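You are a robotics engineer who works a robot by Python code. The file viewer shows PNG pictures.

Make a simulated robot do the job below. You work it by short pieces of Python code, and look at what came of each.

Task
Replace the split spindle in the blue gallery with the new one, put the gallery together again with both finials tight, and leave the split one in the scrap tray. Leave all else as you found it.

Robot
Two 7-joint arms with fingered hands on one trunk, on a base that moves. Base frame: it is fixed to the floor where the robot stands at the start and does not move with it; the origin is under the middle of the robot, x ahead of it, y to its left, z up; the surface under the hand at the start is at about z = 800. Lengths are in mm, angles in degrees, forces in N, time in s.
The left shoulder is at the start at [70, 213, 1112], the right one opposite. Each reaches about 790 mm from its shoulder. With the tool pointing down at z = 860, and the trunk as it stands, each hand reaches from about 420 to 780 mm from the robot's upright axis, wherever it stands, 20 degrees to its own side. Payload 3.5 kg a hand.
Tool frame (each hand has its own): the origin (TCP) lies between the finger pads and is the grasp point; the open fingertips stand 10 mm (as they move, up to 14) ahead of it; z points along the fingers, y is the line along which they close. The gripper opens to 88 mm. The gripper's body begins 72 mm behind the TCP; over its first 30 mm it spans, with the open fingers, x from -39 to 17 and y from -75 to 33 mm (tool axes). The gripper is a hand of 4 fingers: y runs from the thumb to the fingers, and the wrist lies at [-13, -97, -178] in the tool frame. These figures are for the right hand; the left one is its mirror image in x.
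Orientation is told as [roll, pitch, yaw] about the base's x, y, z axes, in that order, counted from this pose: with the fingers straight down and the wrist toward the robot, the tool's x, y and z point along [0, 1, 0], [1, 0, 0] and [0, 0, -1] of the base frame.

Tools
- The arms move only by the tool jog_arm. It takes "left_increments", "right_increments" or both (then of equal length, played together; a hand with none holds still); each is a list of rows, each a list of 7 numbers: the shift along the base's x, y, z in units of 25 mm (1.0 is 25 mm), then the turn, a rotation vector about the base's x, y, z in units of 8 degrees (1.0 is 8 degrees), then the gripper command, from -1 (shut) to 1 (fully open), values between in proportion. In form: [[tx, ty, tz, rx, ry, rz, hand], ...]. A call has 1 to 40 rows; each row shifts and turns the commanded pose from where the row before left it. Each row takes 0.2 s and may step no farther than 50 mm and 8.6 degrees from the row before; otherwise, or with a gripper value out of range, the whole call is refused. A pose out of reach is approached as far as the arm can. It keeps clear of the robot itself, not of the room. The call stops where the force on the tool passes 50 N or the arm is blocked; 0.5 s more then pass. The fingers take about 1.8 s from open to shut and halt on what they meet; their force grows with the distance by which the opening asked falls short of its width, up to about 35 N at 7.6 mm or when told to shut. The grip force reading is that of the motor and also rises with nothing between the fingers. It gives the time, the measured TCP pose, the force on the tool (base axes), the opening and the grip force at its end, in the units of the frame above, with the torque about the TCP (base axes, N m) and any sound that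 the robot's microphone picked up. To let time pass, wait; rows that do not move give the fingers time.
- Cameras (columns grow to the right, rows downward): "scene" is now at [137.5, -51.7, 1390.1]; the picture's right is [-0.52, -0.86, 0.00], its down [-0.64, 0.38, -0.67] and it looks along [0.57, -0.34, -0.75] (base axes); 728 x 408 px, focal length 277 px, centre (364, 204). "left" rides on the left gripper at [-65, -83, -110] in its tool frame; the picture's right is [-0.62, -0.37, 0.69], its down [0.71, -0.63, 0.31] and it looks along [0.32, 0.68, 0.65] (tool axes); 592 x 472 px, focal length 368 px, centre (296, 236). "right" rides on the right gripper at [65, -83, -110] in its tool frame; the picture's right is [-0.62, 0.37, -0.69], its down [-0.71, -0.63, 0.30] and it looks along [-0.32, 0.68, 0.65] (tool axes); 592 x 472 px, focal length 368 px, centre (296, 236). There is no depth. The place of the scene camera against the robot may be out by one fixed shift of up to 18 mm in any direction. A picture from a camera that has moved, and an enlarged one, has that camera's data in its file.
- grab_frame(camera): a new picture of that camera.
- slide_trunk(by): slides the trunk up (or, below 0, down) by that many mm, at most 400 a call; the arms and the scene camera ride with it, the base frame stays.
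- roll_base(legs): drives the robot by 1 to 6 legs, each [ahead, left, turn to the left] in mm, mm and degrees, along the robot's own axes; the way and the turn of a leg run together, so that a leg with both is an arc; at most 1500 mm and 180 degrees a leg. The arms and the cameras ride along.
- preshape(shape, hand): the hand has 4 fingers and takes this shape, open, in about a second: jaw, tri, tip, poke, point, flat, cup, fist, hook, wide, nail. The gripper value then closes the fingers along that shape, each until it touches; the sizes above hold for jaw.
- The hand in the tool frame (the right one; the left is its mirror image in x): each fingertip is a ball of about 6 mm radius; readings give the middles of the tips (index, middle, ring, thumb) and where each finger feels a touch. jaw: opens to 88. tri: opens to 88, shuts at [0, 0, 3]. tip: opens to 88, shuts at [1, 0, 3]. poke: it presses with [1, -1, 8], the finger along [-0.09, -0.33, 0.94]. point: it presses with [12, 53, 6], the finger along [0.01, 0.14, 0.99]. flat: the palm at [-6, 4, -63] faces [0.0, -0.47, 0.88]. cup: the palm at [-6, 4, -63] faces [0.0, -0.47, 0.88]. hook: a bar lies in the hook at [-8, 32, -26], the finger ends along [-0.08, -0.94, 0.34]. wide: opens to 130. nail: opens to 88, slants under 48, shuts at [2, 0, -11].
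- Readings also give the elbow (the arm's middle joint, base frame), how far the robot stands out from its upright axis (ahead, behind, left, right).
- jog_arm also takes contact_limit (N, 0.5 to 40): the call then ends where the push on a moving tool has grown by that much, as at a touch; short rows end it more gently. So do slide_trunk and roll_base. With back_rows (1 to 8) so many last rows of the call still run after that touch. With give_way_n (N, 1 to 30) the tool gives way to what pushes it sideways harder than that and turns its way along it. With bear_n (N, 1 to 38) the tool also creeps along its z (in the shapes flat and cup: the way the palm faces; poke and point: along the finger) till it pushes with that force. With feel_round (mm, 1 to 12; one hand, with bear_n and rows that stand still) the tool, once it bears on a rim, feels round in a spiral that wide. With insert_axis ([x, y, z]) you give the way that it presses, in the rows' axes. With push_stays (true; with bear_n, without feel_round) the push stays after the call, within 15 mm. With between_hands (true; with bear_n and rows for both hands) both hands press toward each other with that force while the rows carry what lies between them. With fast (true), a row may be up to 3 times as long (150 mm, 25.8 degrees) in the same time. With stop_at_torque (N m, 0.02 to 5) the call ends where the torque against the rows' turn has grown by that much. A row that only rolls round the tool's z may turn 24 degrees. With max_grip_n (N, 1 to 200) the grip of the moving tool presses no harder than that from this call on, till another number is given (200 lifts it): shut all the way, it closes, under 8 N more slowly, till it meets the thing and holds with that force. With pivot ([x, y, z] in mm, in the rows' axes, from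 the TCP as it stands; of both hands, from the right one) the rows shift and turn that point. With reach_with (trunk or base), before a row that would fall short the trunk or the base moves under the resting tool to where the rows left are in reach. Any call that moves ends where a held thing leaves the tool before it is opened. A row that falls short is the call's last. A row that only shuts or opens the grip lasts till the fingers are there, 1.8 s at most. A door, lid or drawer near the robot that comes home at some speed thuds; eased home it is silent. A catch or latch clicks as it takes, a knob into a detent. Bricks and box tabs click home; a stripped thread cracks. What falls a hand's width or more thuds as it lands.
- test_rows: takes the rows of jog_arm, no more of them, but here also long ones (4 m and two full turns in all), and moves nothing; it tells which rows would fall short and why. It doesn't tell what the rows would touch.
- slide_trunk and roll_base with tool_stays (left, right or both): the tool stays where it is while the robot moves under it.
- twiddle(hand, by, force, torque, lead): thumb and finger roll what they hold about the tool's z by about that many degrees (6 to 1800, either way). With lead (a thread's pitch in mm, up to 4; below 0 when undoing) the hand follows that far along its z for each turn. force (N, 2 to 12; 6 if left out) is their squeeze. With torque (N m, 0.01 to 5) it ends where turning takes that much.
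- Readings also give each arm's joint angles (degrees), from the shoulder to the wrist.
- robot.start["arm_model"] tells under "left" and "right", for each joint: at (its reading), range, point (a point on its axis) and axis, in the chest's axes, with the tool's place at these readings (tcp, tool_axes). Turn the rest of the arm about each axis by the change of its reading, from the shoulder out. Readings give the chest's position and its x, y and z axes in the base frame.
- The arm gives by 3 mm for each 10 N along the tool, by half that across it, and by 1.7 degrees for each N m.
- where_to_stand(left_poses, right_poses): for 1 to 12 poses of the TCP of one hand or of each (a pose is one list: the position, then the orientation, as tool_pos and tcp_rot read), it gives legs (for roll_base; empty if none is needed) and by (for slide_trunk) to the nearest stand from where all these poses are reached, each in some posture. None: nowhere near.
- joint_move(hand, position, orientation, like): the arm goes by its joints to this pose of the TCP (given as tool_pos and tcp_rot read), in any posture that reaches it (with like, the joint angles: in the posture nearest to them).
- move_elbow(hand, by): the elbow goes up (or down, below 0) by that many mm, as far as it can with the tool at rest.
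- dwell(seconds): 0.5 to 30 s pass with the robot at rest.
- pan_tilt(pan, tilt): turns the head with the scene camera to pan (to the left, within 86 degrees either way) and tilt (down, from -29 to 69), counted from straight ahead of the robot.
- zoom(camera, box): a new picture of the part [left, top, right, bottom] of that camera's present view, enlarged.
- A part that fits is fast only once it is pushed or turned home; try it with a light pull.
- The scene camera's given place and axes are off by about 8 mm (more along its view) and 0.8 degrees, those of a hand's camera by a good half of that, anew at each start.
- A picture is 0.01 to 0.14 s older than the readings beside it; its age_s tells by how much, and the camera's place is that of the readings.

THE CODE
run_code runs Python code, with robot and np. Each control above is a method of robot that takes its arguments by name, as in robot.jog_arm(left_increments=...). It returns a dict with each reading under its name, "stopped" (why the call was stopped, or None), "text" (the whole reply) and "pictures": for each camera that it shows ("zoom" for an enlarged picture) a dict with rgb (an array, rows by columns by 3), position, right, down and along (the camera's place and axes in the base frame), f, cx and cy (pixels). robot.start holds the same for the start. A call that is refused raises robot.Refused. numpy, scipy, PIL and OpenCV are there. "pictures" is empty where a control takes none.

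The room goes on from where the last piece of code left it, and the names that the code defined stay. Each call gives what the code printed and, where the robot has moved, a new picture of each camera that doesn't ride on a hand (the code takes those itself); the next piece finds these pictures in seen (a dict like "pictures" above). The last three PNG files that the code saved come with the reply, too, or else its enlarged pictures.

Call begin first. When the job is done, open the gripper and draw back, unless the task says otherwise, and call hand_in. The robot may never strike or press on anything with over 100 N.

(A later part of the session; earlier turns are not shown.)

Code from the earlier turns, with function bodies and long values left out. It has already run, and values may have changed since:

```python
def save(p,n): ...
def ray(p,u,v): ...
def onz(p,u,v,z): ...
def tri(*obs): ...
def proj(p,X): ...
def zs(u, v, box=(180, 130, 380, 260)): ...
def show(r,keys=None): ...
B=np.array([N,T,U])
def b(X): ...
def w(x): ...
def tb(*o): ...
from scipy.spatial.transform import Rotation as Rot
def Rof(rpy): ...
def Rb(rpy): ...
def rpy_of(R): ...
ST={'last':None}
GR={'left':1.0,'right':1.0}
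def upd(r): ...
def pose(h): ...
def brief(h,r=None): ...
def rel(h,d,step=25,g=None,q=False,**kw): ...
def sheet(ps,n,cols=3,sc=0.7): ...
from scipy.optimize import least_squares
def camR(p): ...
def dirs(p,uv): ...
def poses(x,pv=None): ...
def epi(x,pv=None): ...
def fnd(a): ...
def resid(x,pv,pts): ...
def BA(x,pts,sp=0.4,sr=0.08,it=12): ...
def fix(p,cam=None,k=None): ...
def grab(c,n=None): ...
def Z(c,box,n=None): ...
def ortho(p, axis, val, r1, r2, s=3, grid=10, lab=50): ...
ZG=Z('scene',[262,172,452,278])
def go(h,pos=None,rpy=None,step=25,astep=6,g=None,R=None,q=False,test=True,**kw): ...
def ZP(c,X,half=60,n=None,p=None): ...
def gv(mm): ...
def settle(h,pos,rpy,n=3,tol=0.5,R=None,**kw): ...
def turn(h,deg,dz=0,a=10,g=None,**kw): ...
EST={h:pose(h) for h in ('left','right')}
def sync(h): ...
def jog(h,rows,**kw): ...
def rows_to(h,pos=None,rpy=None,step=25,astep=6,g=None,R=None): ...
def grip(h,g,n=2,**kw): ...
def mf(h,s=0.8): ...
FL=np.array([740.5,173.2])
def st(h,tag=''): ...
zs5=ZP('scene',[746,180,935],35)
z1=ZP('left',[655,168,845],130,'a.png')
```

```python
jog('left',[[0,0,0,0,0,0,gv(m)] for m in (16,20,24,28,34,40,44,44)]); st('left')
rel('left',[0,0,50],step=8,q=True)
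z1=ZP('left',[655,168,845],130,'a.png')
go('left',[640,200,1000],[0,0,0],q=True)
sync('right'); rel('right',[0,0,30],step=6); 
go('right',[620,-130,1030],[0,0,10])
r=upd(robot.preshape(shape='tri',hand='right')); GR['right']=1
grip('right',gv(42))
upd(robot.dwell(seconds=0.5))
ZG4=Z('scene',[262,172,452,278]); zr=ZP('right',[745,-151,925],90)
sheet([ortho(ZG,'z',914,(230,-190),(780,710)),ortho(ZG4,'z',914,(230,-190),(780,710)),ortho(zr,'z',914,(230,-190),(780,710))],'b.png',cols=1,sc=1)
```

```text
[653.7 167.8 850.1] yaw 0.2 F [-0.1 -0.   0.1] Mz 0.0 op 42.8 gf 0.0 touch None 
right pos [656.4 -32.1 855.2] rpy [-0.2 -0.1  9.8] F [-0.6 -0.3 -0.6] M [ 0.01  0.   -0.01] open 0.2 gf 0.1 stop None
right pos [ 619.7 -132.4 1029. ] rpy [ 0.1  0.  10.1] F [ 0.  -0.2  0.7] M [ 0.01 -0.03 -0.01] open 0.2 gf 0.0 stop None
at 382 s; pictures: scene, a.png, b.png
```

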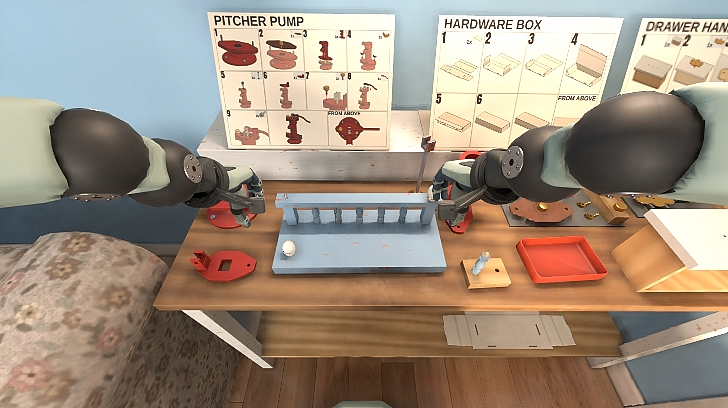

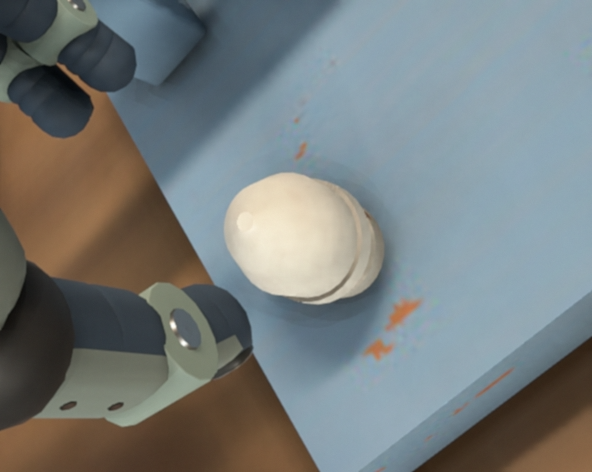

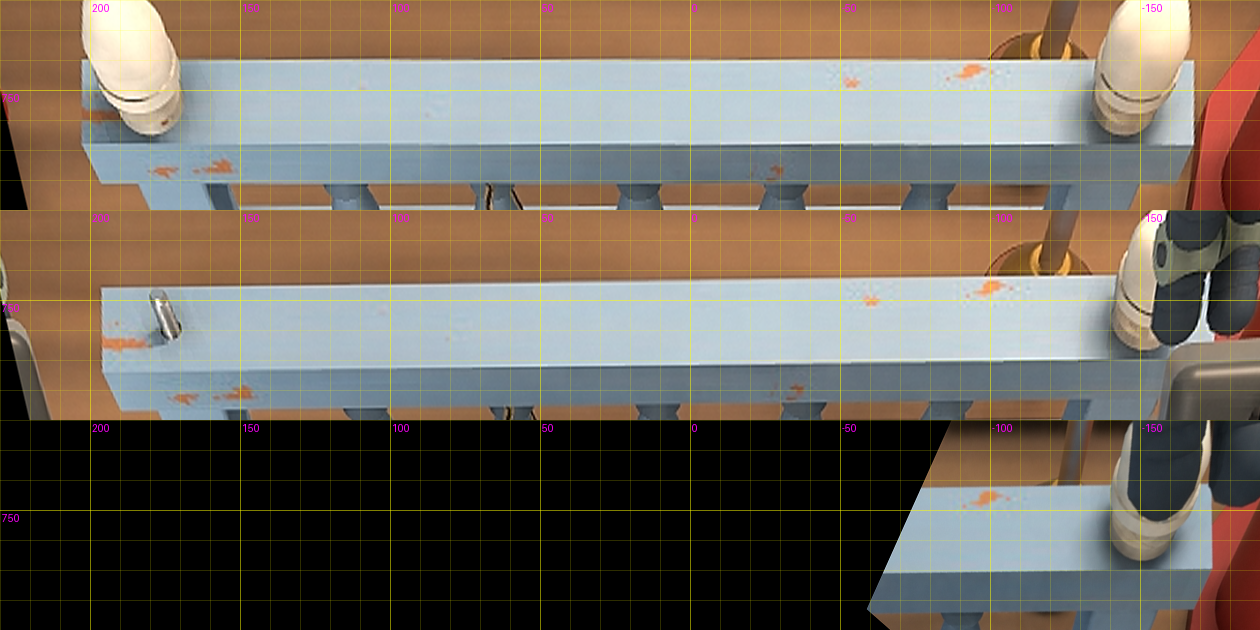

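```python
FR=np.array([744.4,-150.7])
go('left',[650,90,980],[0,0,-10],q=True)
r=upd(robot.preshape(shape='poke',hand='left')); GR['left']=1
def holddown(h,pos,yaw,f=18):
    go(h,[*pos,890],[0,0,yaw],q=True)
    go(h,[*pos,843],[0,0,yaw],q=True,step=15)
    r=rel(h,[0,0,-16],step=2,contact_limit=4,q=True)
    r=grip(h,GR[h],n=8,bear_n=f,push_stays=True); st(h,'hold')
holddown('left',[675,40],-10)
go('right',[690,-151,1030],[0,0,10],q=True)
go('right',[*FR,1030],[0,0,10])
for y in (-30,70,90): print(y,robot.test_rows(right_increments=rows_to('right',[*FR,936],[0,0,y]))['text'].split('\n')[0])
go('right',[*FR,975],[0,0,10],step=8,contact_limit=3)
p=grab('right','a.png'); Z('scene',[380,120,520,230],'b.png');
```

```text
left pos [675.2  40.3 837.5] rpy [ -0.3   0.1 -10.2] F [-0.4 -0.5 -0.5] M [ 0.02  0.04 -0.01] open 0.0 gf 0.1 stop stopped in row 6 (left hand): the force on the tool changed by as much as was asked; the commanded pose now lies on the row's line, as far along as the tool got
   > stopped in row 6 (left hand): the force on the tool changed by as much as was asked; the commanded pose now lies on the row's line, as far along as the tool got
hold [675.2  40.1 837.2] yaw -9.9 F [ 2.3 -0.1 15.8] Mz 0.03 op 0.0 gf 0.0 touch [[-4.2, 1.4, 9.4], None, None, None] 
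right pos [ 745.7 -149.7 1029.3] rpy [ 0.1  0.  10.2] F [-0.2  0.4  0.5] M [-0.    0.02  0.01] open 40.2 gf 0.1 stop None
   > left_still pressing with: 18
   > left_touch: [[-4.1, 2.9, 8.3], -, -, -]
-30 every row is in reach
70 every row is in reach
90 every row is in reach
right pos [ 742.9 -151.   976.1] rpy [ 0.1  0.  10.1] F [ 0.1  0.3 -0.8] M [ 0.   -0.01 -0.03] open 40.2 gf 0.0 stop None
   > left_still pressing with: 18
   > left_touch: [[-4.8, 3.7, 8.9], -, -, -]
at 398 s; pictures: scene, a.png, b.png
```

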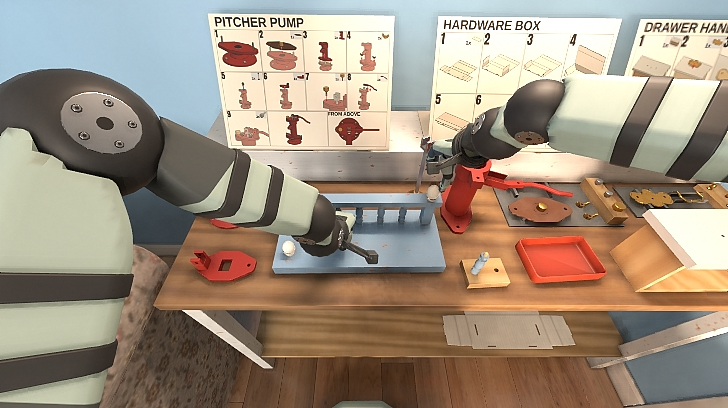

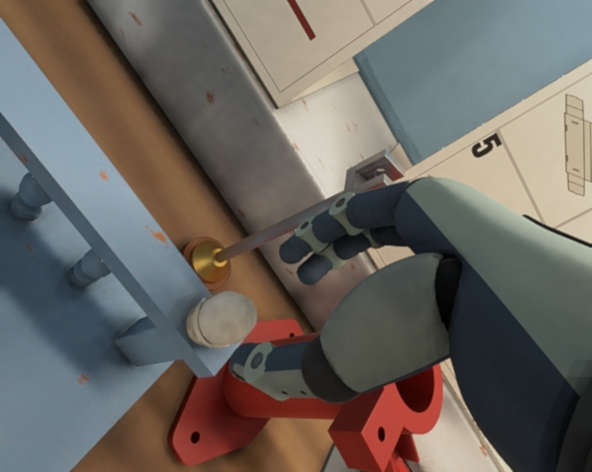

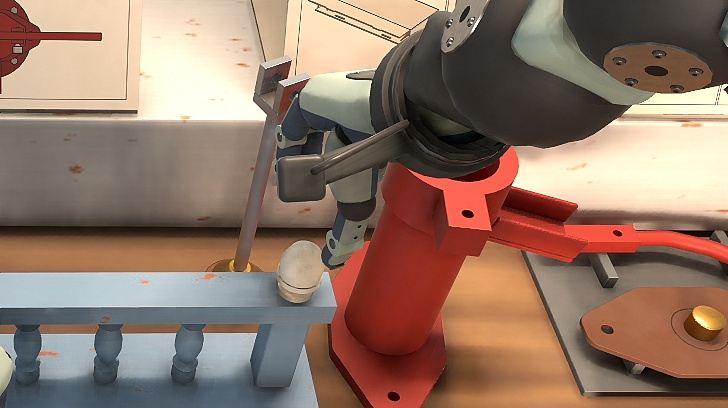

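```python
E=1.5
def cpos(c,z,yaw,e=None):
    e=E if e is None else e
    return np.array([c[0]+e*np.cos(np.radians(yaw)),c[1]+e*np.sin(np.radians(yaw)),z])
def arc(h,c,z1,a1,a=5,g=None,corr=True,**kw):
    p,R=EST[h];p=B@p;a0=rpy_of(B@R)[2];z0=p[2]
    n=int(max(1,np.ceil(abs(a1-a0)/a)));g=GR[h] if g is None else g
    off=p-cpos(c,z0,a0);rows=[];pp=p;Rp=R
    tilt=Rot.from_matrix(R@Rb([0,0,a0]).T).as_rotvec()
    for k in range(1,n+1):
        f=k/n;yaw=a0+(a1-a0)*f;ff=(1-f) if corr else 1
        q=cpos(c,z0+(z1-z0)*f,yaw)+off*ff;Rq=Rot.from_rotvec(tilt*ff).as_matrix()@Rb([0,0,yaw])
        rows.append([*map(float,w(q-pp)/25),*map(float,np.degrees(Rot.from_matrix(Rq@Rp.T).as_rotvec())/8),float(g)]);pp=q;Rp=Rq
    return jog(h,rows,**kw)
go('right',cpos(FR,975,-20),[0,0,-20],astep=3,contact_limit=3,q=True)
r=go('right',cpos(FR,935,-20),[0,0,-20],step=5,contact_limit=3,q=True); st('right')
z0=ZP('right',[*FR,930],110)
r=grip('right',-1,n=4,max_grip_n=25); st('right','grip')
z1=ZP('right',[*FR,930],110)
ims=[z0,z1]
for y in (-14,-8,0,10):
    arc('right',FR,935,y,a=2,corr=False); st('right'); 
    if y in(0,10): ims.append(ZP('right',[*FR,930],110))
sheet(ims,'a.png',cols=2,sc=1)
```

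```text
[ 744.3 -150.5  935.8] yaw -20.1 F [-0.5 -0.3  0.5] Mz -0.01 op 40.2 gf 0.2 touch None 
grip [ 743.3 -150.5  935.4] yaw -20.0 F [-0.8  0.3  0. ] Mz 0.01 op 15.2 gf 25.1 touch [[6.3, 11.8, 2.7], [-5.3, 10.8, 3.4], None, [0.1, -13.6, 1.8]] 
 [ 743.6 -150.8  935.2] yaw -14.0 F [-4.9  2.3  0.4] Mz -0.05 op 14.9 gf 25.0 touch [[4.6, 11.6, 2.7], [-6.6, 9.9, 2.4], None, [1.2, -13.4, 1.8]] 
 [ 743.4 -150.2  935.3] yaw -8.1 F [-2.4  3.4  0.3] Mz -0.04 op 14.8 gf 25.1 touch [[5.2, 11.6, 3.2], [-6.6, 10.2, 2.7], None, [0.1, -13.5, 2.3]] 
 [ 742.  -149.5  934. ] yaw -0.3 F [-2.3  3.1 -0.8] Mz -0.04 op 14.8 gf 25.6 touch [[5.4, 10.6, 2.4], [-6.6, 9.7, 3.1], None, [-0.9, -12.9, 1.9]] 
 [ 743.4 -149.6  934.9] yaw 10.1 F [-4.5  4.2  0.9] Mz -0.06 op 14.8 gf 25.5 touch [[4.3, 10.8, 3.0], [-7.0, 10.5, 2.9], None, [-2.5, -12.6, 1.2]]
at 412 s; pictures: scene, a.png
```

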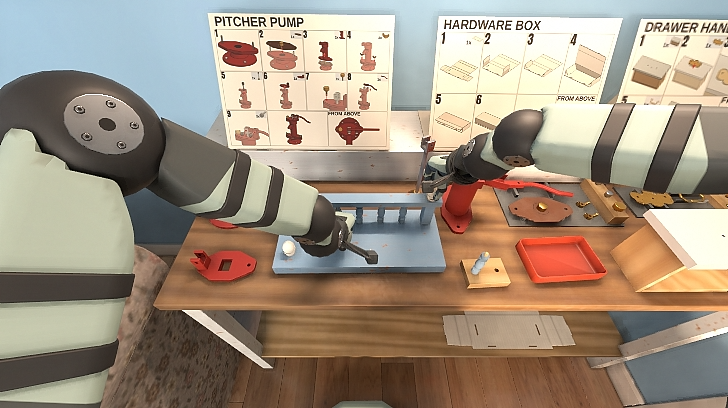

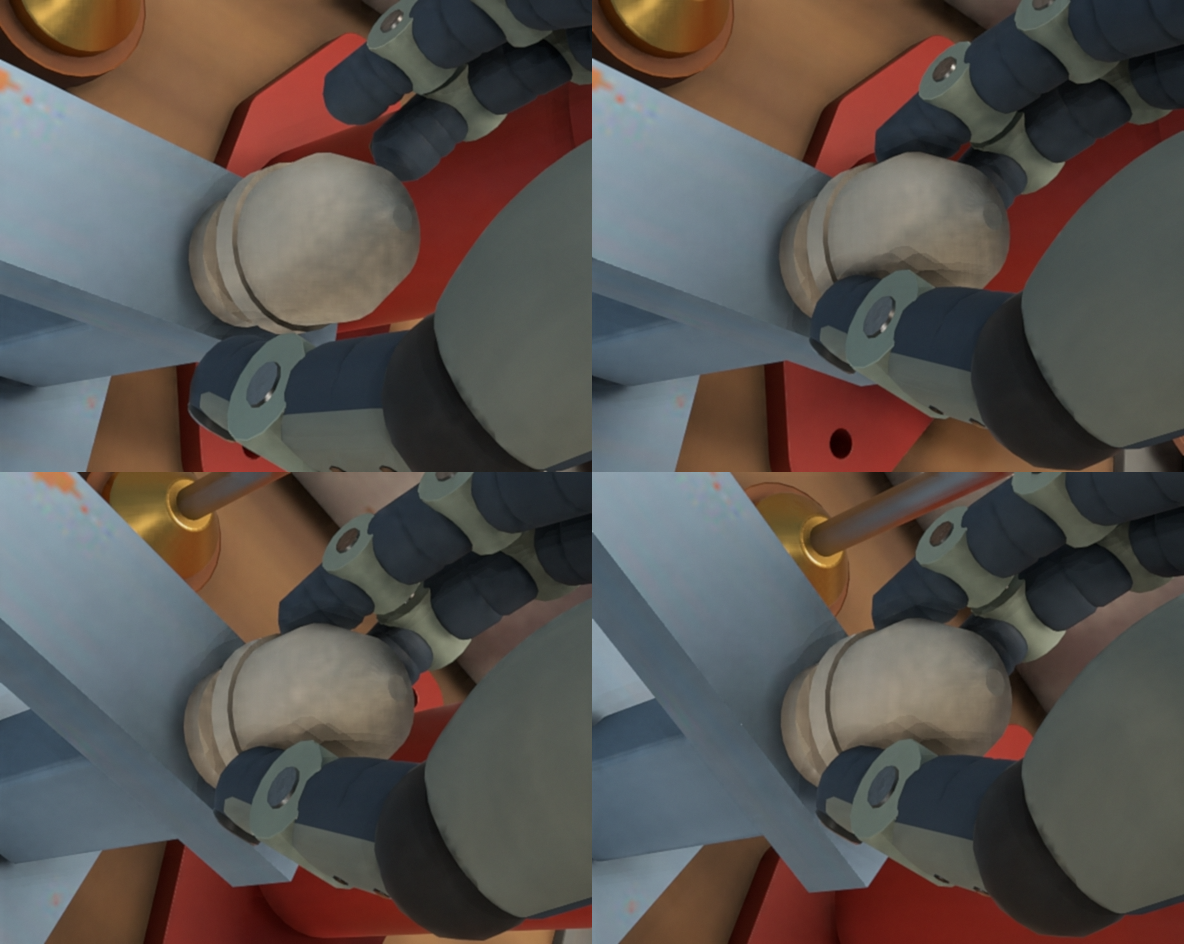

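```python
def stroke(h,c,z,a0,a1,f=18,pitch=1.0,op=38,verbose=True,**kw):
    grip(h,gv(op),n=1)
    arc(h,c,z,a0,a=8)
    grip(h,-1,n=4,max_grip_n=f)
    r=arc(h,c,z+pitch*(a1-a0)/360,a1,a=5,corr=False,**kw)
    if verbose: st(h)
    t=r.get(h+'_touch'); F=np.array(r[h+'_ft_force'])
    ok=(not r['stopped']) and np.linalg.norm(F)<12 and t and t[3] and abs(t[3][0])<4.5
    return ok,r
arc('right',FR,935.2,70,a=4,corr=False); st('right')
zR=935.25;turns=90
for k in range(5):
    ok,r=stroke('right',FR,zR,-20,70); zR+=0.25;turns+=90
    if not ok: break
print(turns)
zs6=ZP('scene',[*FR,925],35,'b.png'); ZP('right',[*FR,930],110,'a.png');
```

```text
[ 741.6 -149.5  934. ] yaw 70.0 F [-3.1 -0.3  0.3] Mz 0.0 op 14.6 gf 25.4 touch [[5.3, 10.2, 2.7], [-6.4, 9.6, 2.0], None, [-1.1, -12.7, 1.8]] 
 [ 744.8 -149.7  933.9] yaw 70.1 F [-1.   5.5  0.6] Mz -0.09 op 13.5 gf 17.7 touch [[6.9, 8.6, 3.5], [-7.2, 7.1, 3.8], None, [0.9, -15.2, 1.5]] 
 [ 747.1 -148.2  935.3] yaw 70.1 F [ 4.2  4.1 -0.2] Mz 0.0 op 14.1 gf 18.0 touch [[7.1, 8.8, 2.7], [-5.1, 7.4, 3.2], None, [0.2, -15.5, 1.8]] 
 [ 748.4 -150.4  934.8] yaw 69.9 F [ 7.1  3.5 -1.2] Mz -0.04 op 12.4 gf 17.8 touch [[4.9, 10.2, 3.5], [-5.0, 7.2, 3.2], None, [2.5, -14.4, 1.4]] 
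 [ 745.9 -150.4  936.7] yaw 69.8 F [ 0.8  2.2 -0.1] Mz -0.04 op 14.7 gf 18.2 touch [[6.7, 10.3, 3.9], [-5.5, 9.4, 3.5], None, [0.9, -13.2, 1.9]] 
 [ 744.9 -150.1  937.6] yaw 69.9 F [2.1 1.9 2. ] Mz 0.01 op 15.5 gf 18.2 touch [[6.5, 10.2, 2.9], [-5.9, 10.2, 3.4], None, [0.8, -13.4, 1.5]] 
540
at 473 s; pictures: scene, b.png, a.png
```

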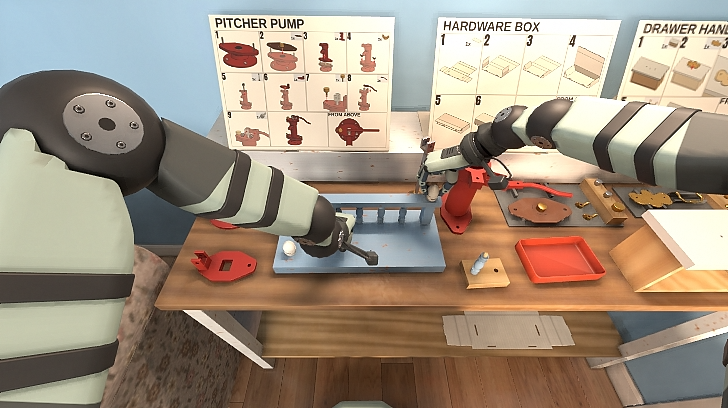

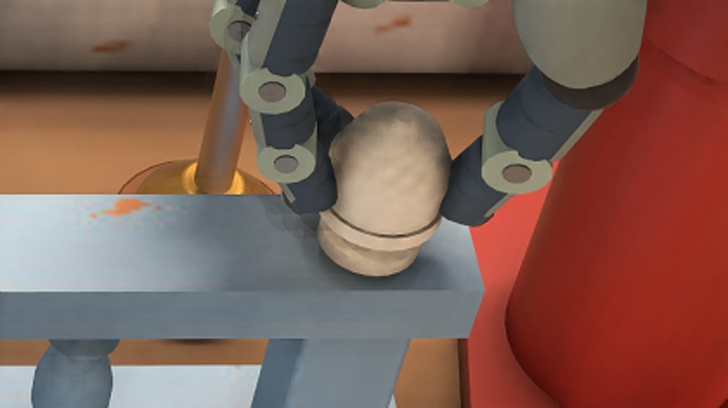

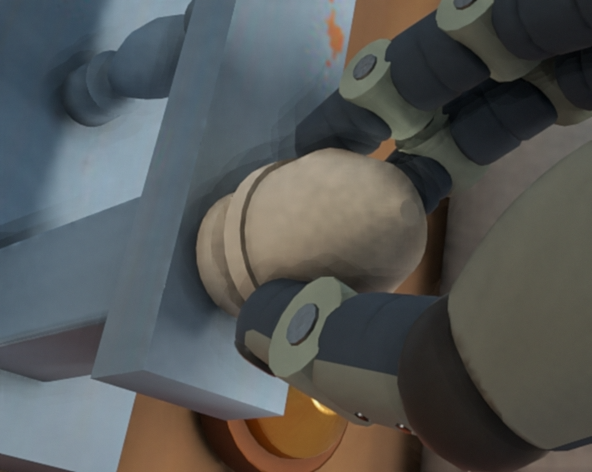

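```python
def tcen(h,r=None):
    r=r or ST['last'];t=r.get(h+'_touch')
    if not t or any(t[i] is None for i in (0,1,3)): return None
    P=np.array([t[i][:2] for i in (0,1,3)])
    c=least_squares(lambda c:np.linalg.norm(P-c,axis=1)-12.2,[0,-1.]).x
    p=np.array(r[h+'_tool_pos']);R=Rof(r[h+'_tcp_rot'])
    return c,(B@(p+R@np.array([*c,2.5])))[:2]
def stroke(h,c,z,a0,a1,f=18,pitch=1.0,op=38,verbose=True,**kw):
    grip(h,gv(op),n=1)
    arc(h,c,z,a0,a=8)
    r=grip(h,-1,n=4,max_grip_n=f); c0=tcen(h)
    r=arc(h,c,z+pitch*(a1-a0)/360,a1,a=4,corr=True,**kw); c1=tcen(h)
    t=r.get(h+'_touch'); F=B@np.array(r[h+'_ft_force'])
    if verbose: print(b(pose(h)[0]),'yaw %.0f'%rpy_of(B@pose(h)[1])[2],'F',F.round(1),'Mz',r[h+'_moment'][2],'op',r[h+'_opening'],[None if x is None else (x[0].round(1).tolist(),x[1].round(1).tolist()) for x in (c0,c1)],r['stopped'] or '')
    ok=(not r['stopped']) and np.linalg.norm(F)<12 and c1 is not None and abs(c1[0][0])<4
    cs=[x[1] for x in (c0,c1) if x is not None]
    if cs: c+=0.35*(np.mean(cs,0)-c)
    return ok,r
print(tcen('right'))
for k in range(9):
    ok,r=stroke('right',FR,zR,-20,70); zR+=0.25;turns+=90
    if not ok: break
print(turns,FR)
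zs6=ZP('scene',[*FR,925],35,'b.png');
```

```text
(array([ 0.33718133, -0.66712527]), array([ 744.33027611, -150.57498825]))
[ 743.5 -150.9  937.4] yaw 70 F [-2.1  2.9 -1.4] Mz 0.0 op 16.7 [([-0.5, -0.9], [744.5, -151.0]), ([-2.2, -1.7], [745.0, -153.2])] 
[ 743.1 -150.4  936.7] yaw 70 F [-3.8  1.8  0.1] Mz 0.01 op 13.6 [([-1.8, -1.0], [745.3, -151.1]), ([-2.4, -0.5], [745.2, -151.6])] 
[ 744.3 -151.   937.7] yaw 70 F [-1.9  3.4  0. ] Mz -0.09 op 17.2 [([0.1, -1.9], [744.0, -149.4]), ([-1.1, -1.3], [744.8, -152.6])] 
[ 744.3 -150.5  937.8] yaw 70 F [-2.4 -0.2 -0.5] Mz 0.01 op 16.1 [([-0.9, -0.2], [746.1, -150.9]), ([-0.4, -0.2], [744.6, -150.8])] 
[ 746.2 -151.   935.6] yaw 70 F [ 3.  -2.7 -0.5] Mz -0.01 op 14.7 [([1.6, -1.2], [745.5, -150.2]), ([2.6, -0.3], [743.6, -150.5])] 
[ 745.3 -150.8  936.8] yaw 70 F [ 0.7 -1.4 -0.9] Mz -0.02 op 16.5 [([-0.1, -0.0], [746.1, -151.8]), ([-1.0, -0.5], [746.1, -151.6])] 
[ 745.8 -150.2  937.5] yaw 70 F [-0.2 -3.4 -0.1] Mz -0.02 op 16.4 [([-0.3, -0.7], [744.8, -151.3]), ([1.6, -1.1], [743.9, -150.7])] 
[ 744.5 -150.1  939.7] yaw 70 F [-1.7  0.9  2.3] Mz -0.01 op 16.3 [([-1.1, -1.1], [744.9, -150.9]), ([-0.9, -0.6], [745.1, -151.0])] 
[ 744.7 -150.1  938.8] yaw 70 F [-2.  -2.   0.4] Mz -0.03 op 14.6 [([-0.3, -0.5], [743.6, -150.8]), ([-0.4, -0.8], [744.8, -151.0])] 
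1350 [ 744.69684967 -150.9829249 ]
at 584 s; pictures: scene, b.png
```

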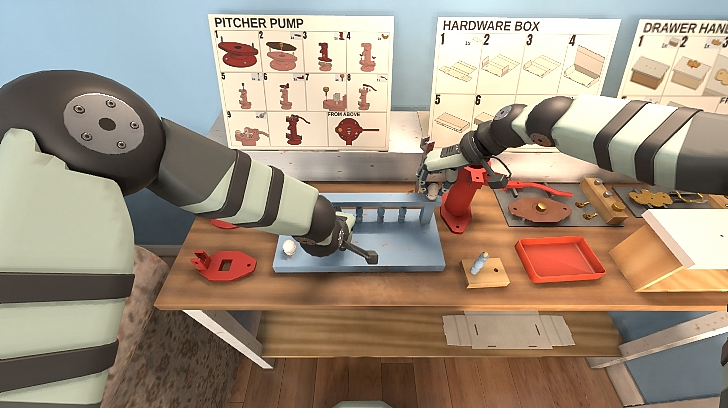

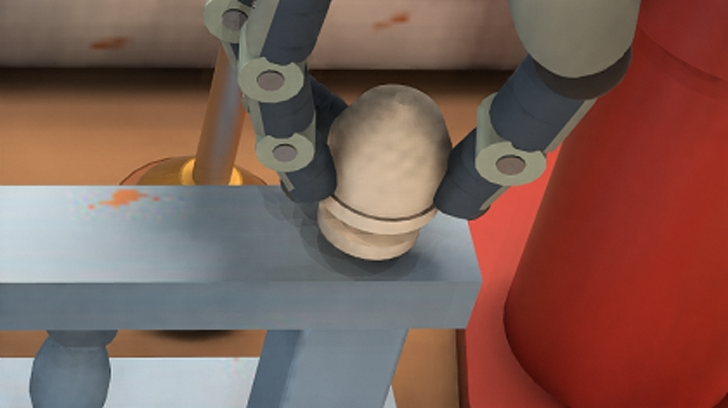

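```python
for k in range(5):
    ok,r=stroke('right',FR,zR,-20,70); zR+=0.25;turns+=90
    if not ok: break
    z_before=pose('right')[0][2]
    r=rel('right',[0,0,6],step=1,contact_limit=3,q=True); f=mf('right'); print('pull',turns,round(pose('right')[0][2]-z_before,1),f)
    if not r['stopped'] and f[2]>-1.5: print('free'); break
zs6=ZP('scene',[*FR,925],35,'b.png');
```

```text
[ 744.  -148.9  938.1] yaw 70 F [-2.3 -0.2 -0.3] Mz -0.03 op 13.8 [([0.2, -2.0], [746.2, -149.5]), ([-1.6, -1.8], [744.9, -151.1])] 
right pos [ 744.1 -148.9  938.2] rpy [ 0.4  0.  70. ] F [-3.2  0.9 -0.4] M [-0.01  0.05  0.01] open 13.4 gf 18.6 stop stopped in row 5 (right hand): the force on the tool changed by as much as was asked; the commanded pose now lies on the row's line, as far along as the tool got
   > left_still pressing with: 18
   > left_touch: [[-3.9, 4.2, 8.9], -, -, -]
   > right_touch: [[5.5, 8.0, 3.3], [-5.0, 11.1, 3.4], -, [0.2, -13.4, 3.5]]
   > stopped in row 5 (right hand): the force on the tool changed by as much as was asked; the commanded pose now lies on the row's line, as far along as the tool got
pull 1440 0.1 [-2.35 -0.04 -0.08]
[ 746.2 -149.2  940.4] yaw 70 F [1.2 2.6 0.4] Mz 0.03 op 16.0 [([-0.4, -3.1], [744.5, -150.9]), ([-0.2, -1.8], [745.8, -151.0])] 
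pull 1530 4.1 [ 0.52  0.65 -0.22]
free
at 612 s; pictures: scene, b.png
```

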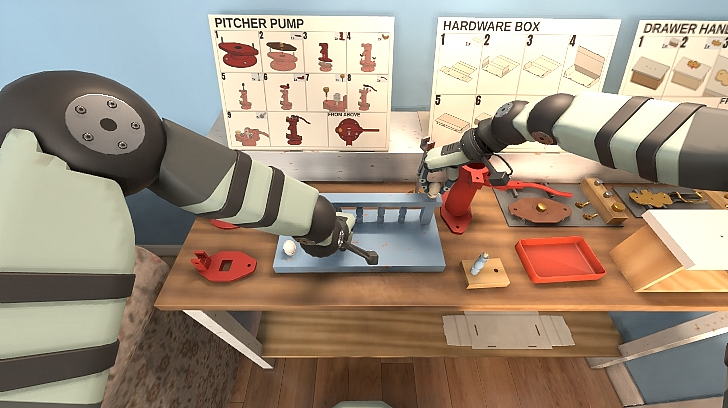

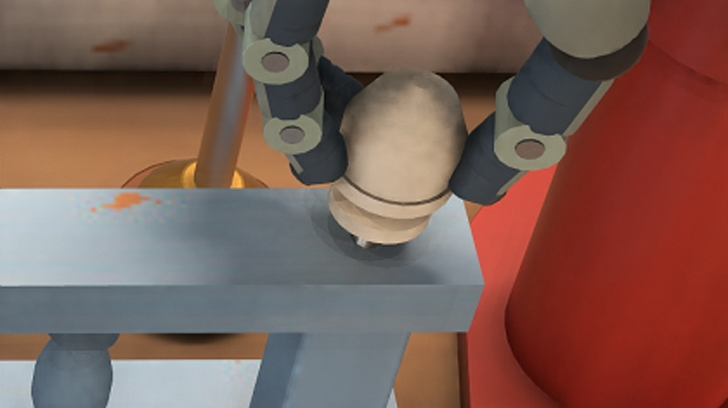

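```python
r=rel('right',[0,0,35],step=3,contact_limit=3,q=True); st('right')
zstudR=ZP('right',[*FR,935],130,'a.png')
go('right',[700,-148,980],[0,0,10],astep=5,q=True)
go('right',[655,-143,975],[0,0,10],q=True)
go('right',[655,-143,862],[0,0,10],step=15,q=True); st('right')
r=rel('right',[0,0,-20],step=1.5,contact_limit=2,q=True); print(mf('right')); st('right')
z1=ZP('right',[655,-143,845],130,'b.png')
```

```text
[ 745.4 -150.7  978.8] yaw 70.2 F [-0.4  0.1  0.6] Mz 0.01 op 17.1 gf 12.4 touch [[5.6, 7.7, 3.4], [-6.3, 7.9, 1.7], None, [-1.7, -15.3, 2.0]] 
 [ 658.3 -142.6  860.8] yaw 10.0 F [-0.7 -0.2 -0.1] Mz 0.01 op 15.8 gf 12.6 touch [[5.7, 7.8, 4.6], [-5.6, 8.0, 2.4], None, [-0.1, -14.8, 1.9]] 
right pos [ 656.2 -142.3  849. ] rpy [ 0.4 -0.1 10. ] F [-0.7 -0.6 -1. ] M [-0.    0.01  0.01] open 16.5 gf 12.4 stop stopped in row 13 (right hand): the force on the tool changed by as much as was asked; the commanded pose now lies on the row's line, as far along as the tool got
   > left_still pressing with: 18
   > left_touch: [[-4.3, 3.3, 8.7], -, -, -]
   > right_touch: [[5.2, 8.2, 3.1], [-6.1, 8.4, 2.5], -, [-1.1, -14.7, 1.8]]
   > stopped in row 13 (right hand): the force on the tool changed by as much as was asked; the commanded pose now lies on the row's line, as far along as the tool got
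[-0.02  0.03  0.18]
 [ 656.  -142.6  849.1] yaw 10.0 F [-0.   0.   0.2] Mz 0.04 op 16.5 gf 12.7 touch [[4.4, 8.2, 2.7], [-5.8, 7.6, 2.6], None, [-0.9, -15.5, 2.3]]
at 624 s; pictures: scene, a.png, b.png
```

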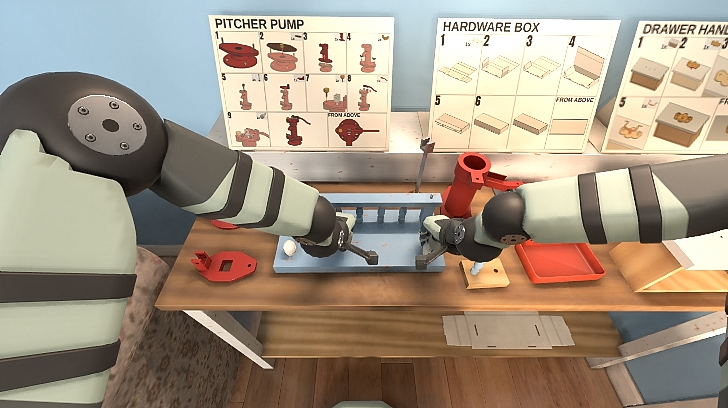

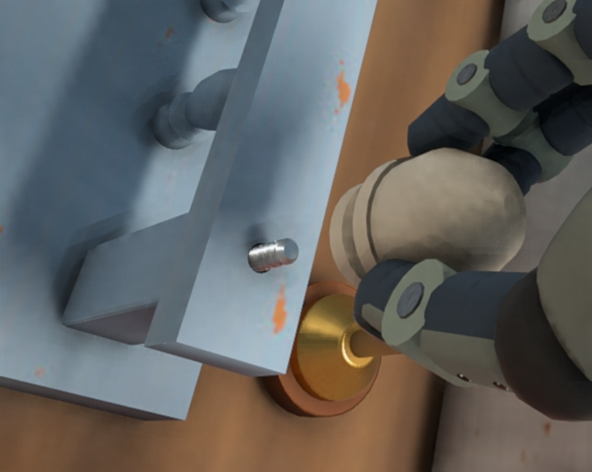

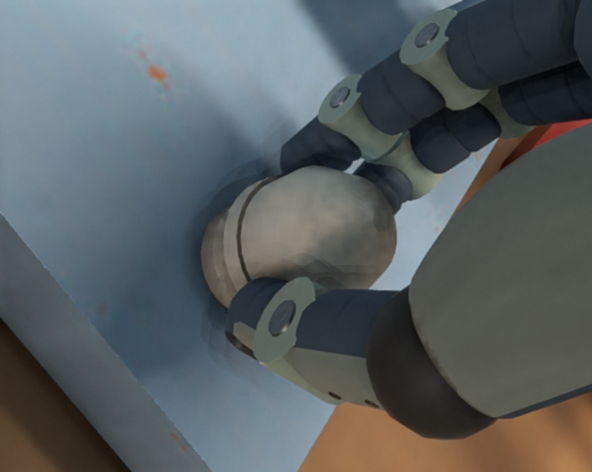

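```python
jog('right',[[0,0,0,0,0,0,gv(m)] for m in (19,22,25,28,34,40,44,44)]); st('right')
rel('right',[0,0,50],step=8,q=True)
z1=ZP('right',[655,-143,845],130)
go('right',[620,-190,1000],[0,0,10],q=True)
sync('left'); rel('left',[0,0,30],step=6); 
go('left',[640,130,1000],[0,0,-10],q=True)
upd(robot.dwell(seconds=0.5))
ZG5=Z('scene',[262,172,452,278],'a.png'); zr=ZP('right',[745,-151,920],90); zl=ZP('left',[740,173,920],90)
sheet([ortho(q,'z',914,(230,-190),(780,710)) for q in (ZG5,grab('left'),grab('right'))],'b.png',cols=1,sc=1)
sheet([z1,zr,zl],'c.png',sc=0.7)
```

```text
[ 656.1 -142.6  849.1] yaw 10.0 F [ 0.2 -0.  -0.1] Mz 0.03 op 43.3 gf 0.0 touch None 
left pos [670.   39.9 857.3] rpy [ -0.2  -0.1 -10.1] F [ 0.4  0.6 -0.2] M [0. 0. 0.] open 0.0 gf 0.0 stop None
at 634 s; pictures: scene, a.png, b.png, c.png
```

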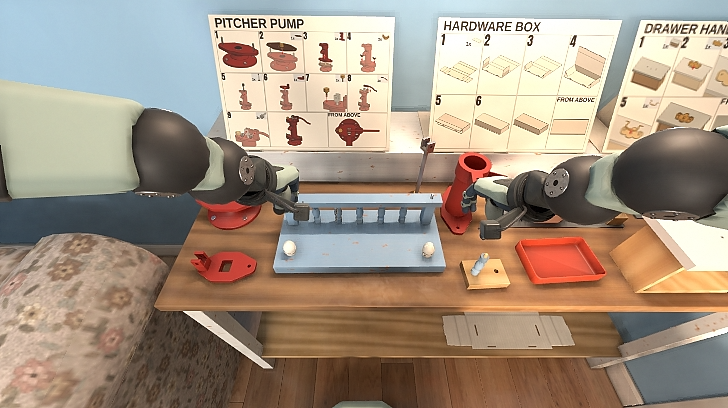

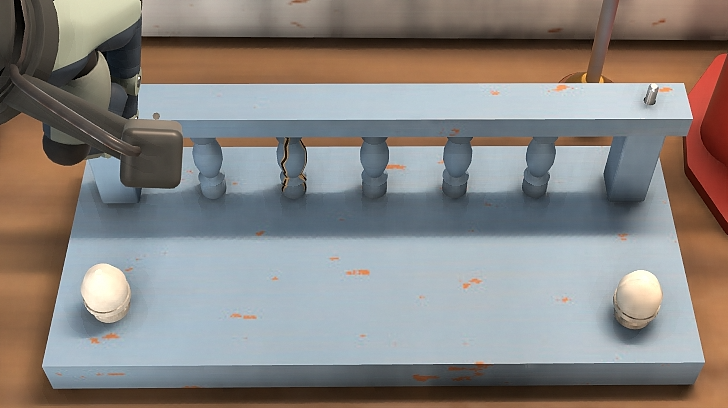

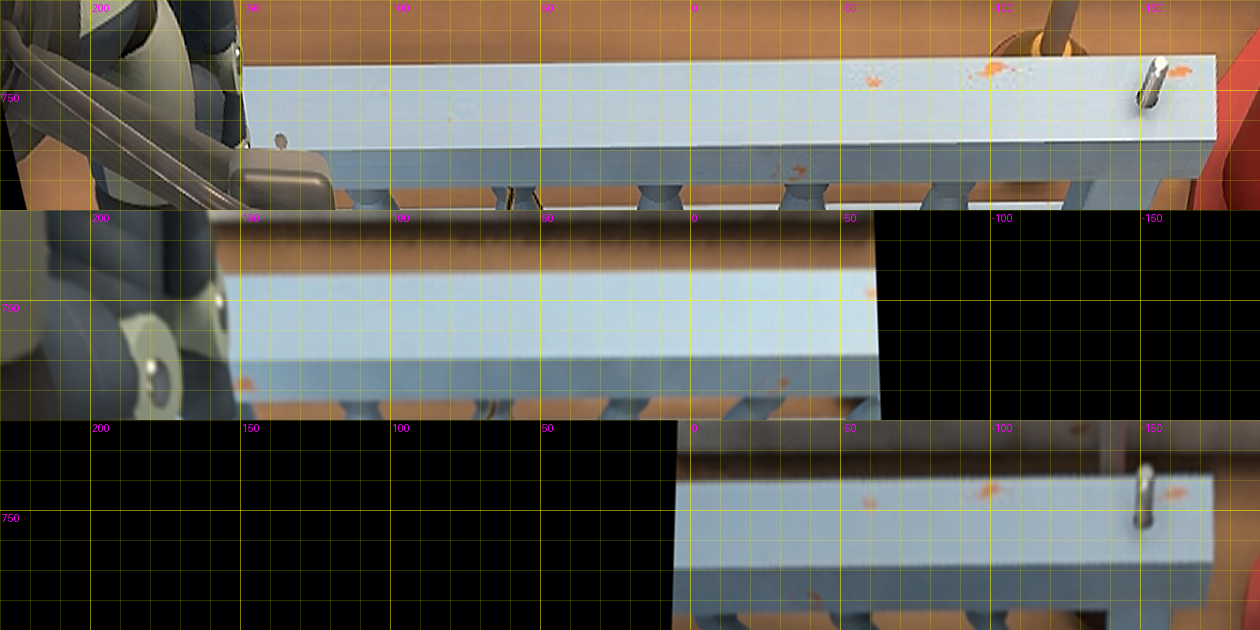

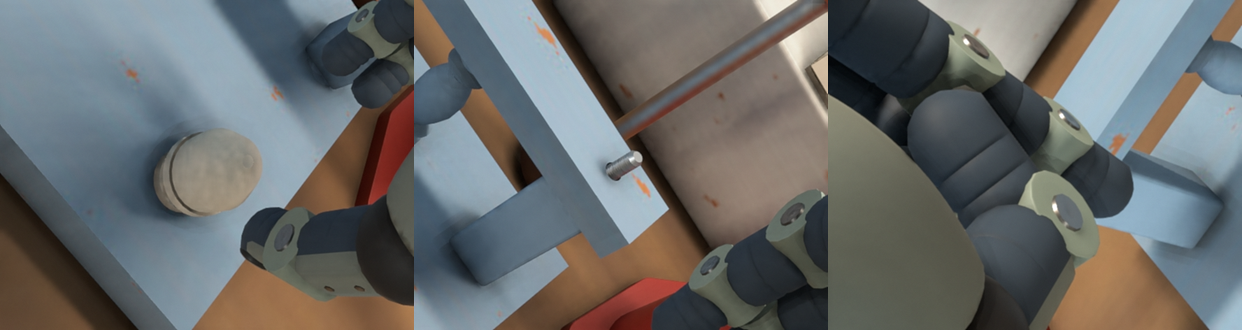

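```python
r=upd(robot.preshape(shape='jaw',hand='left')); GR['left']=1
grip('left',gv(50))
RC=np.array([745.3,10.5]); GY=0.75
go('left',[RC[0],RC[1]-4,960],[0,0,GY])
go('left',[RC[0],RC[1]-4,909],[0,0,GY],step=6,contact_limit=3)
print(ST['last']['left_fingertips'])
go('right',[650,-130,930],[0,-12,40])
upd(robot.dwell(seconds=0.5))
sheet([grab('left'),grab('right')],'a.png',cols=2,sc=1); Z('scene',[262,172,452,278],'b.png');
```

```text
left pos [745.8   6.5 959.6] rpy [ 0.4 -0.2  0.8] F [0.4 0.8 1. ] M [-0.03  0.03  0.01] open 49.9 gf 0.0 stop None
left pos [745.9   7.2 907.2] rpy [ 0.4 -0.2  0.8] F [-0.4 -0.4  0. ] M [-0.03 -0.03 -0.02] open 49.9 gf 0.1 stop None
[[-4.8, 30.9, 2.8], [9.1, 31.3, 2.8], [22.6, 30.5, 0.9], [-0.8, -31.7, 3.2]]
right pos [ 650.4 -131.6  931.9] rpy [ -0.  -12.1  39.7] F [-0.7 -0.6 -0.2] M [-0.02 -0.01 -0.03] open 43.5 gf 0.0 stop None
at 644 s; pictures: scene, a.png, b.png
```

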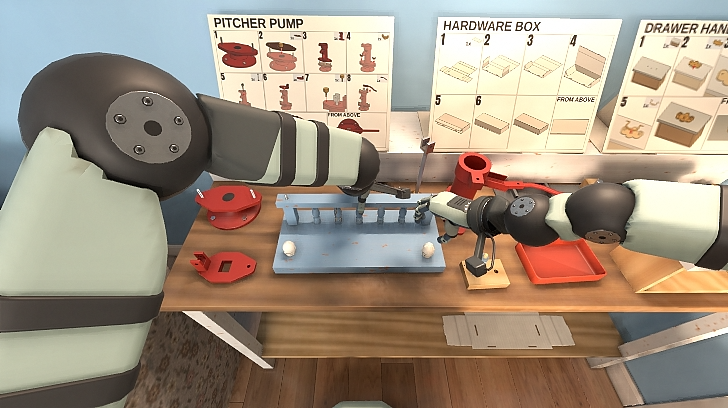

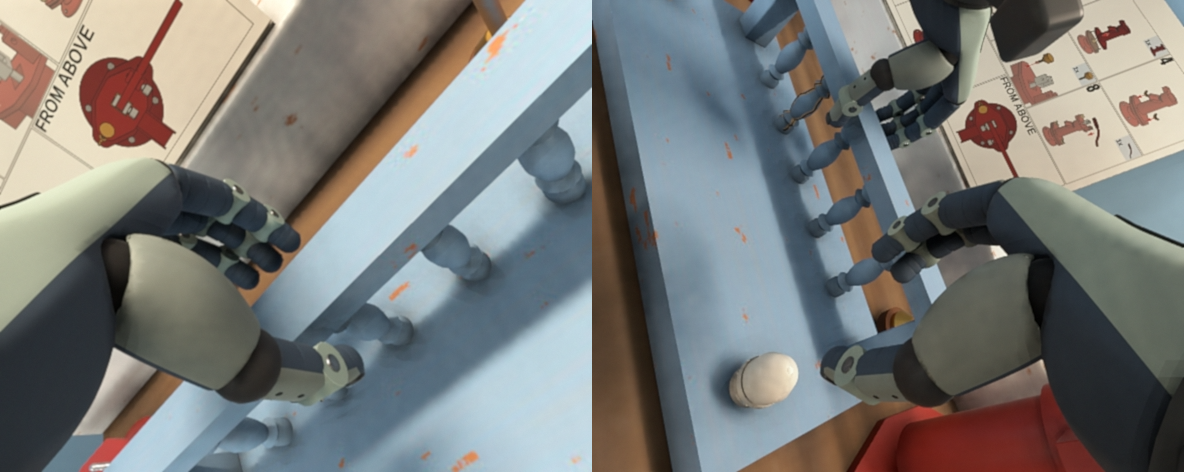

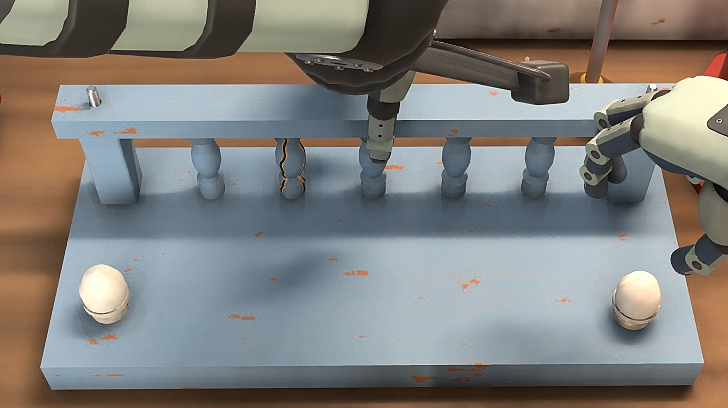

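```python
rel('left',[0,0,1.5],q=True)
print(mf('left'))
grip('left',-1,n=4,max_grip_n=20); st('left'); print(ST['last']['left_fingertips'])
RAILGRIP=pose('left'); print(b(RAILGRIP[0]),rpy_of(B@RAILGRIP[1]))
ZR0=Z('left',[0,0,592,472])
ims=[]
for k in range(2):
    r=rel('left',[0,0,3],step=1,contact_limit=5,q=True); mf('left'); st('left'); print(ST['last']['left_moment'])
    ims.append(Z('scene',[262,180,452,240]))
sheet(ims,'a.png',cols=1,sc=1.5); ZP('right',[745,10,880],150,'b.png');
```

```text
[ 0.13 -0.18  0.14]
 [744.8   8.8 909.5] yaw 0.5 F [ 0.3 -0.  -0. ] Mz -0.11 op 18.5 gf 20.3 touch [[-6.4, 11.8, 2.8], [10.5, 11.8, 4.2], [22.6, 11.6, 0.0], [0.0, -15.6, 1.9]] 
[[-6.3, 14.6, 2.9], [9.7, 16.1, 4.0], [22.8, 15.8, 0.1], [-0.5, -18.8, 3.5]]
[744.8   8.8 909.5] [ 0.3 -0.2  0.5]
 [744.7   8.3 912.7] yaw 0.5 F [ 0.7 -0.1 -1. ] Mz -0.03 op 18.4 gf 19.9 touch [[-6.2, 11.9, 2.9], [10.2, 12.0, 3.9], [23.3, 12.0, 0.5], [0.2, -16.2, 3.1]] 
[-0.03, -0.01, -0.03]
 [744.8   7.5 915. ] yaw 0.5 F [ 0.6 -0.6 -1.3] Mz -0.13 op 18.8 gf 19.9 touch [[-4.2, 12.1, 3.1], [9.2, 11.2, 4.0], [23.3, 12.0, 0.6], [0.1, -15.5, 2.8]] 
[-0.03, 0.0, -0.13]
at 651 s; pictures: scene, a.png, b.png
```

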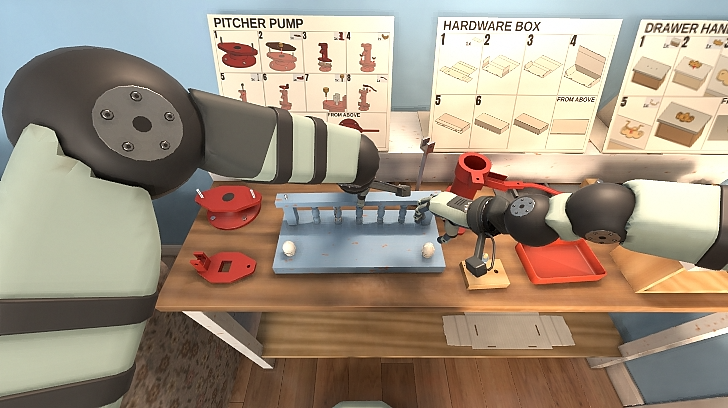

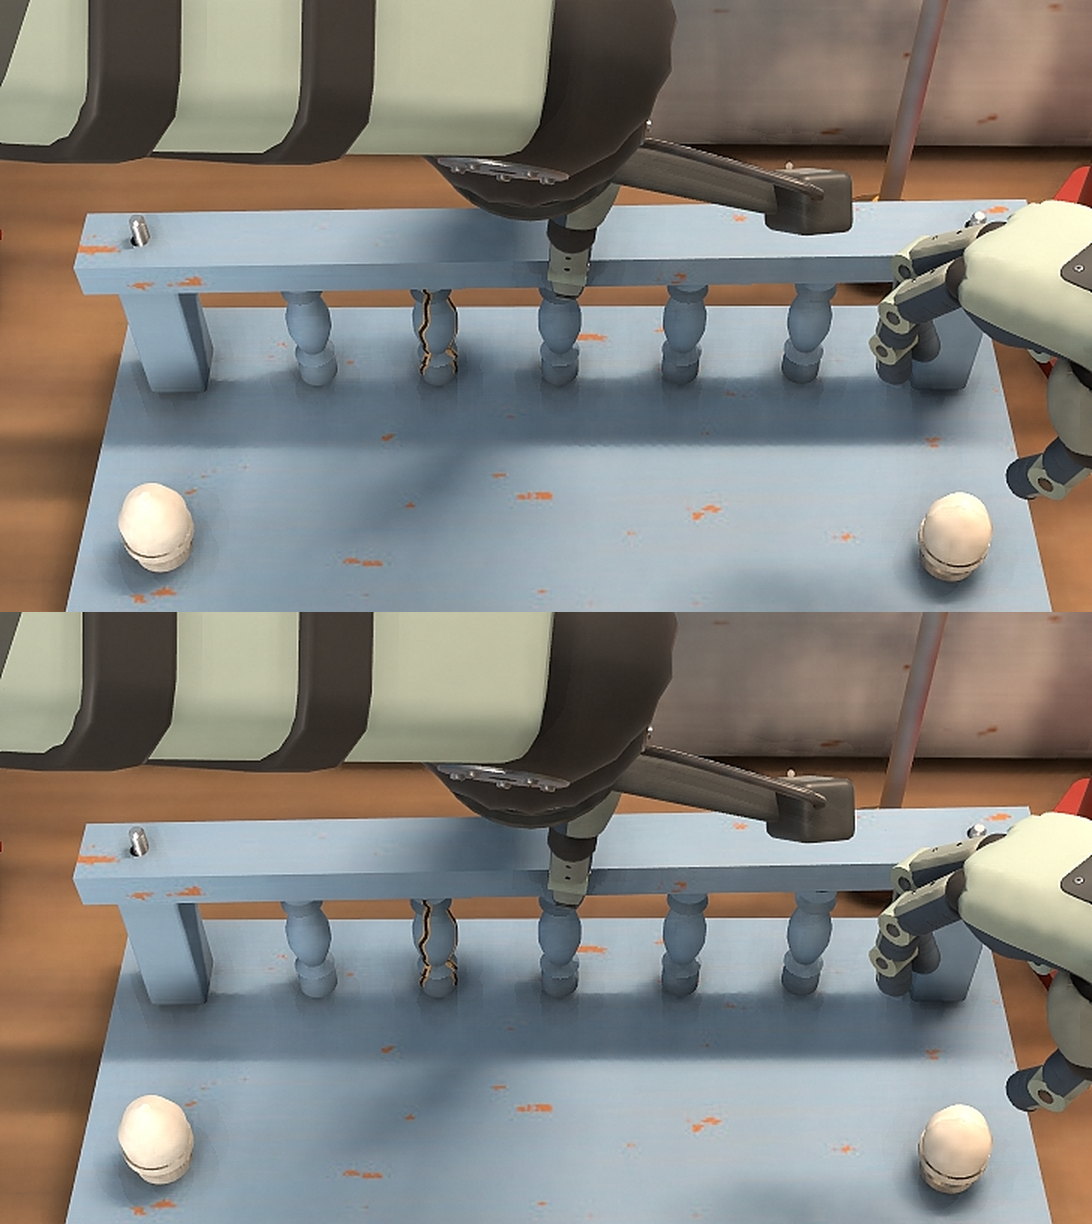

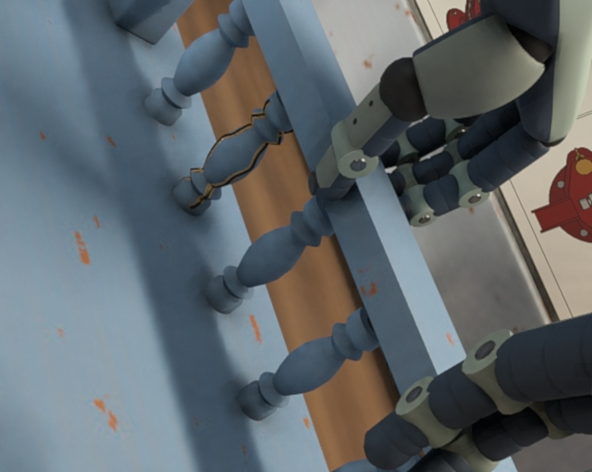

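```python
zz=Z('scene',[270,180,448,240])
sheet([ortho(ZG5,'n',731.3,(210,-190),(950,880)),ortho(zz,'n',731.3,(210,-190),(950,880))],'a.png',cols=1,sc=1)
ZR1=Z('left',[0,0,592,472]); sheet([ZR0,ZR1],'b.png',cols=2,sc=1)
```

```text
at 651 s; pictures: a.png, b.png
```

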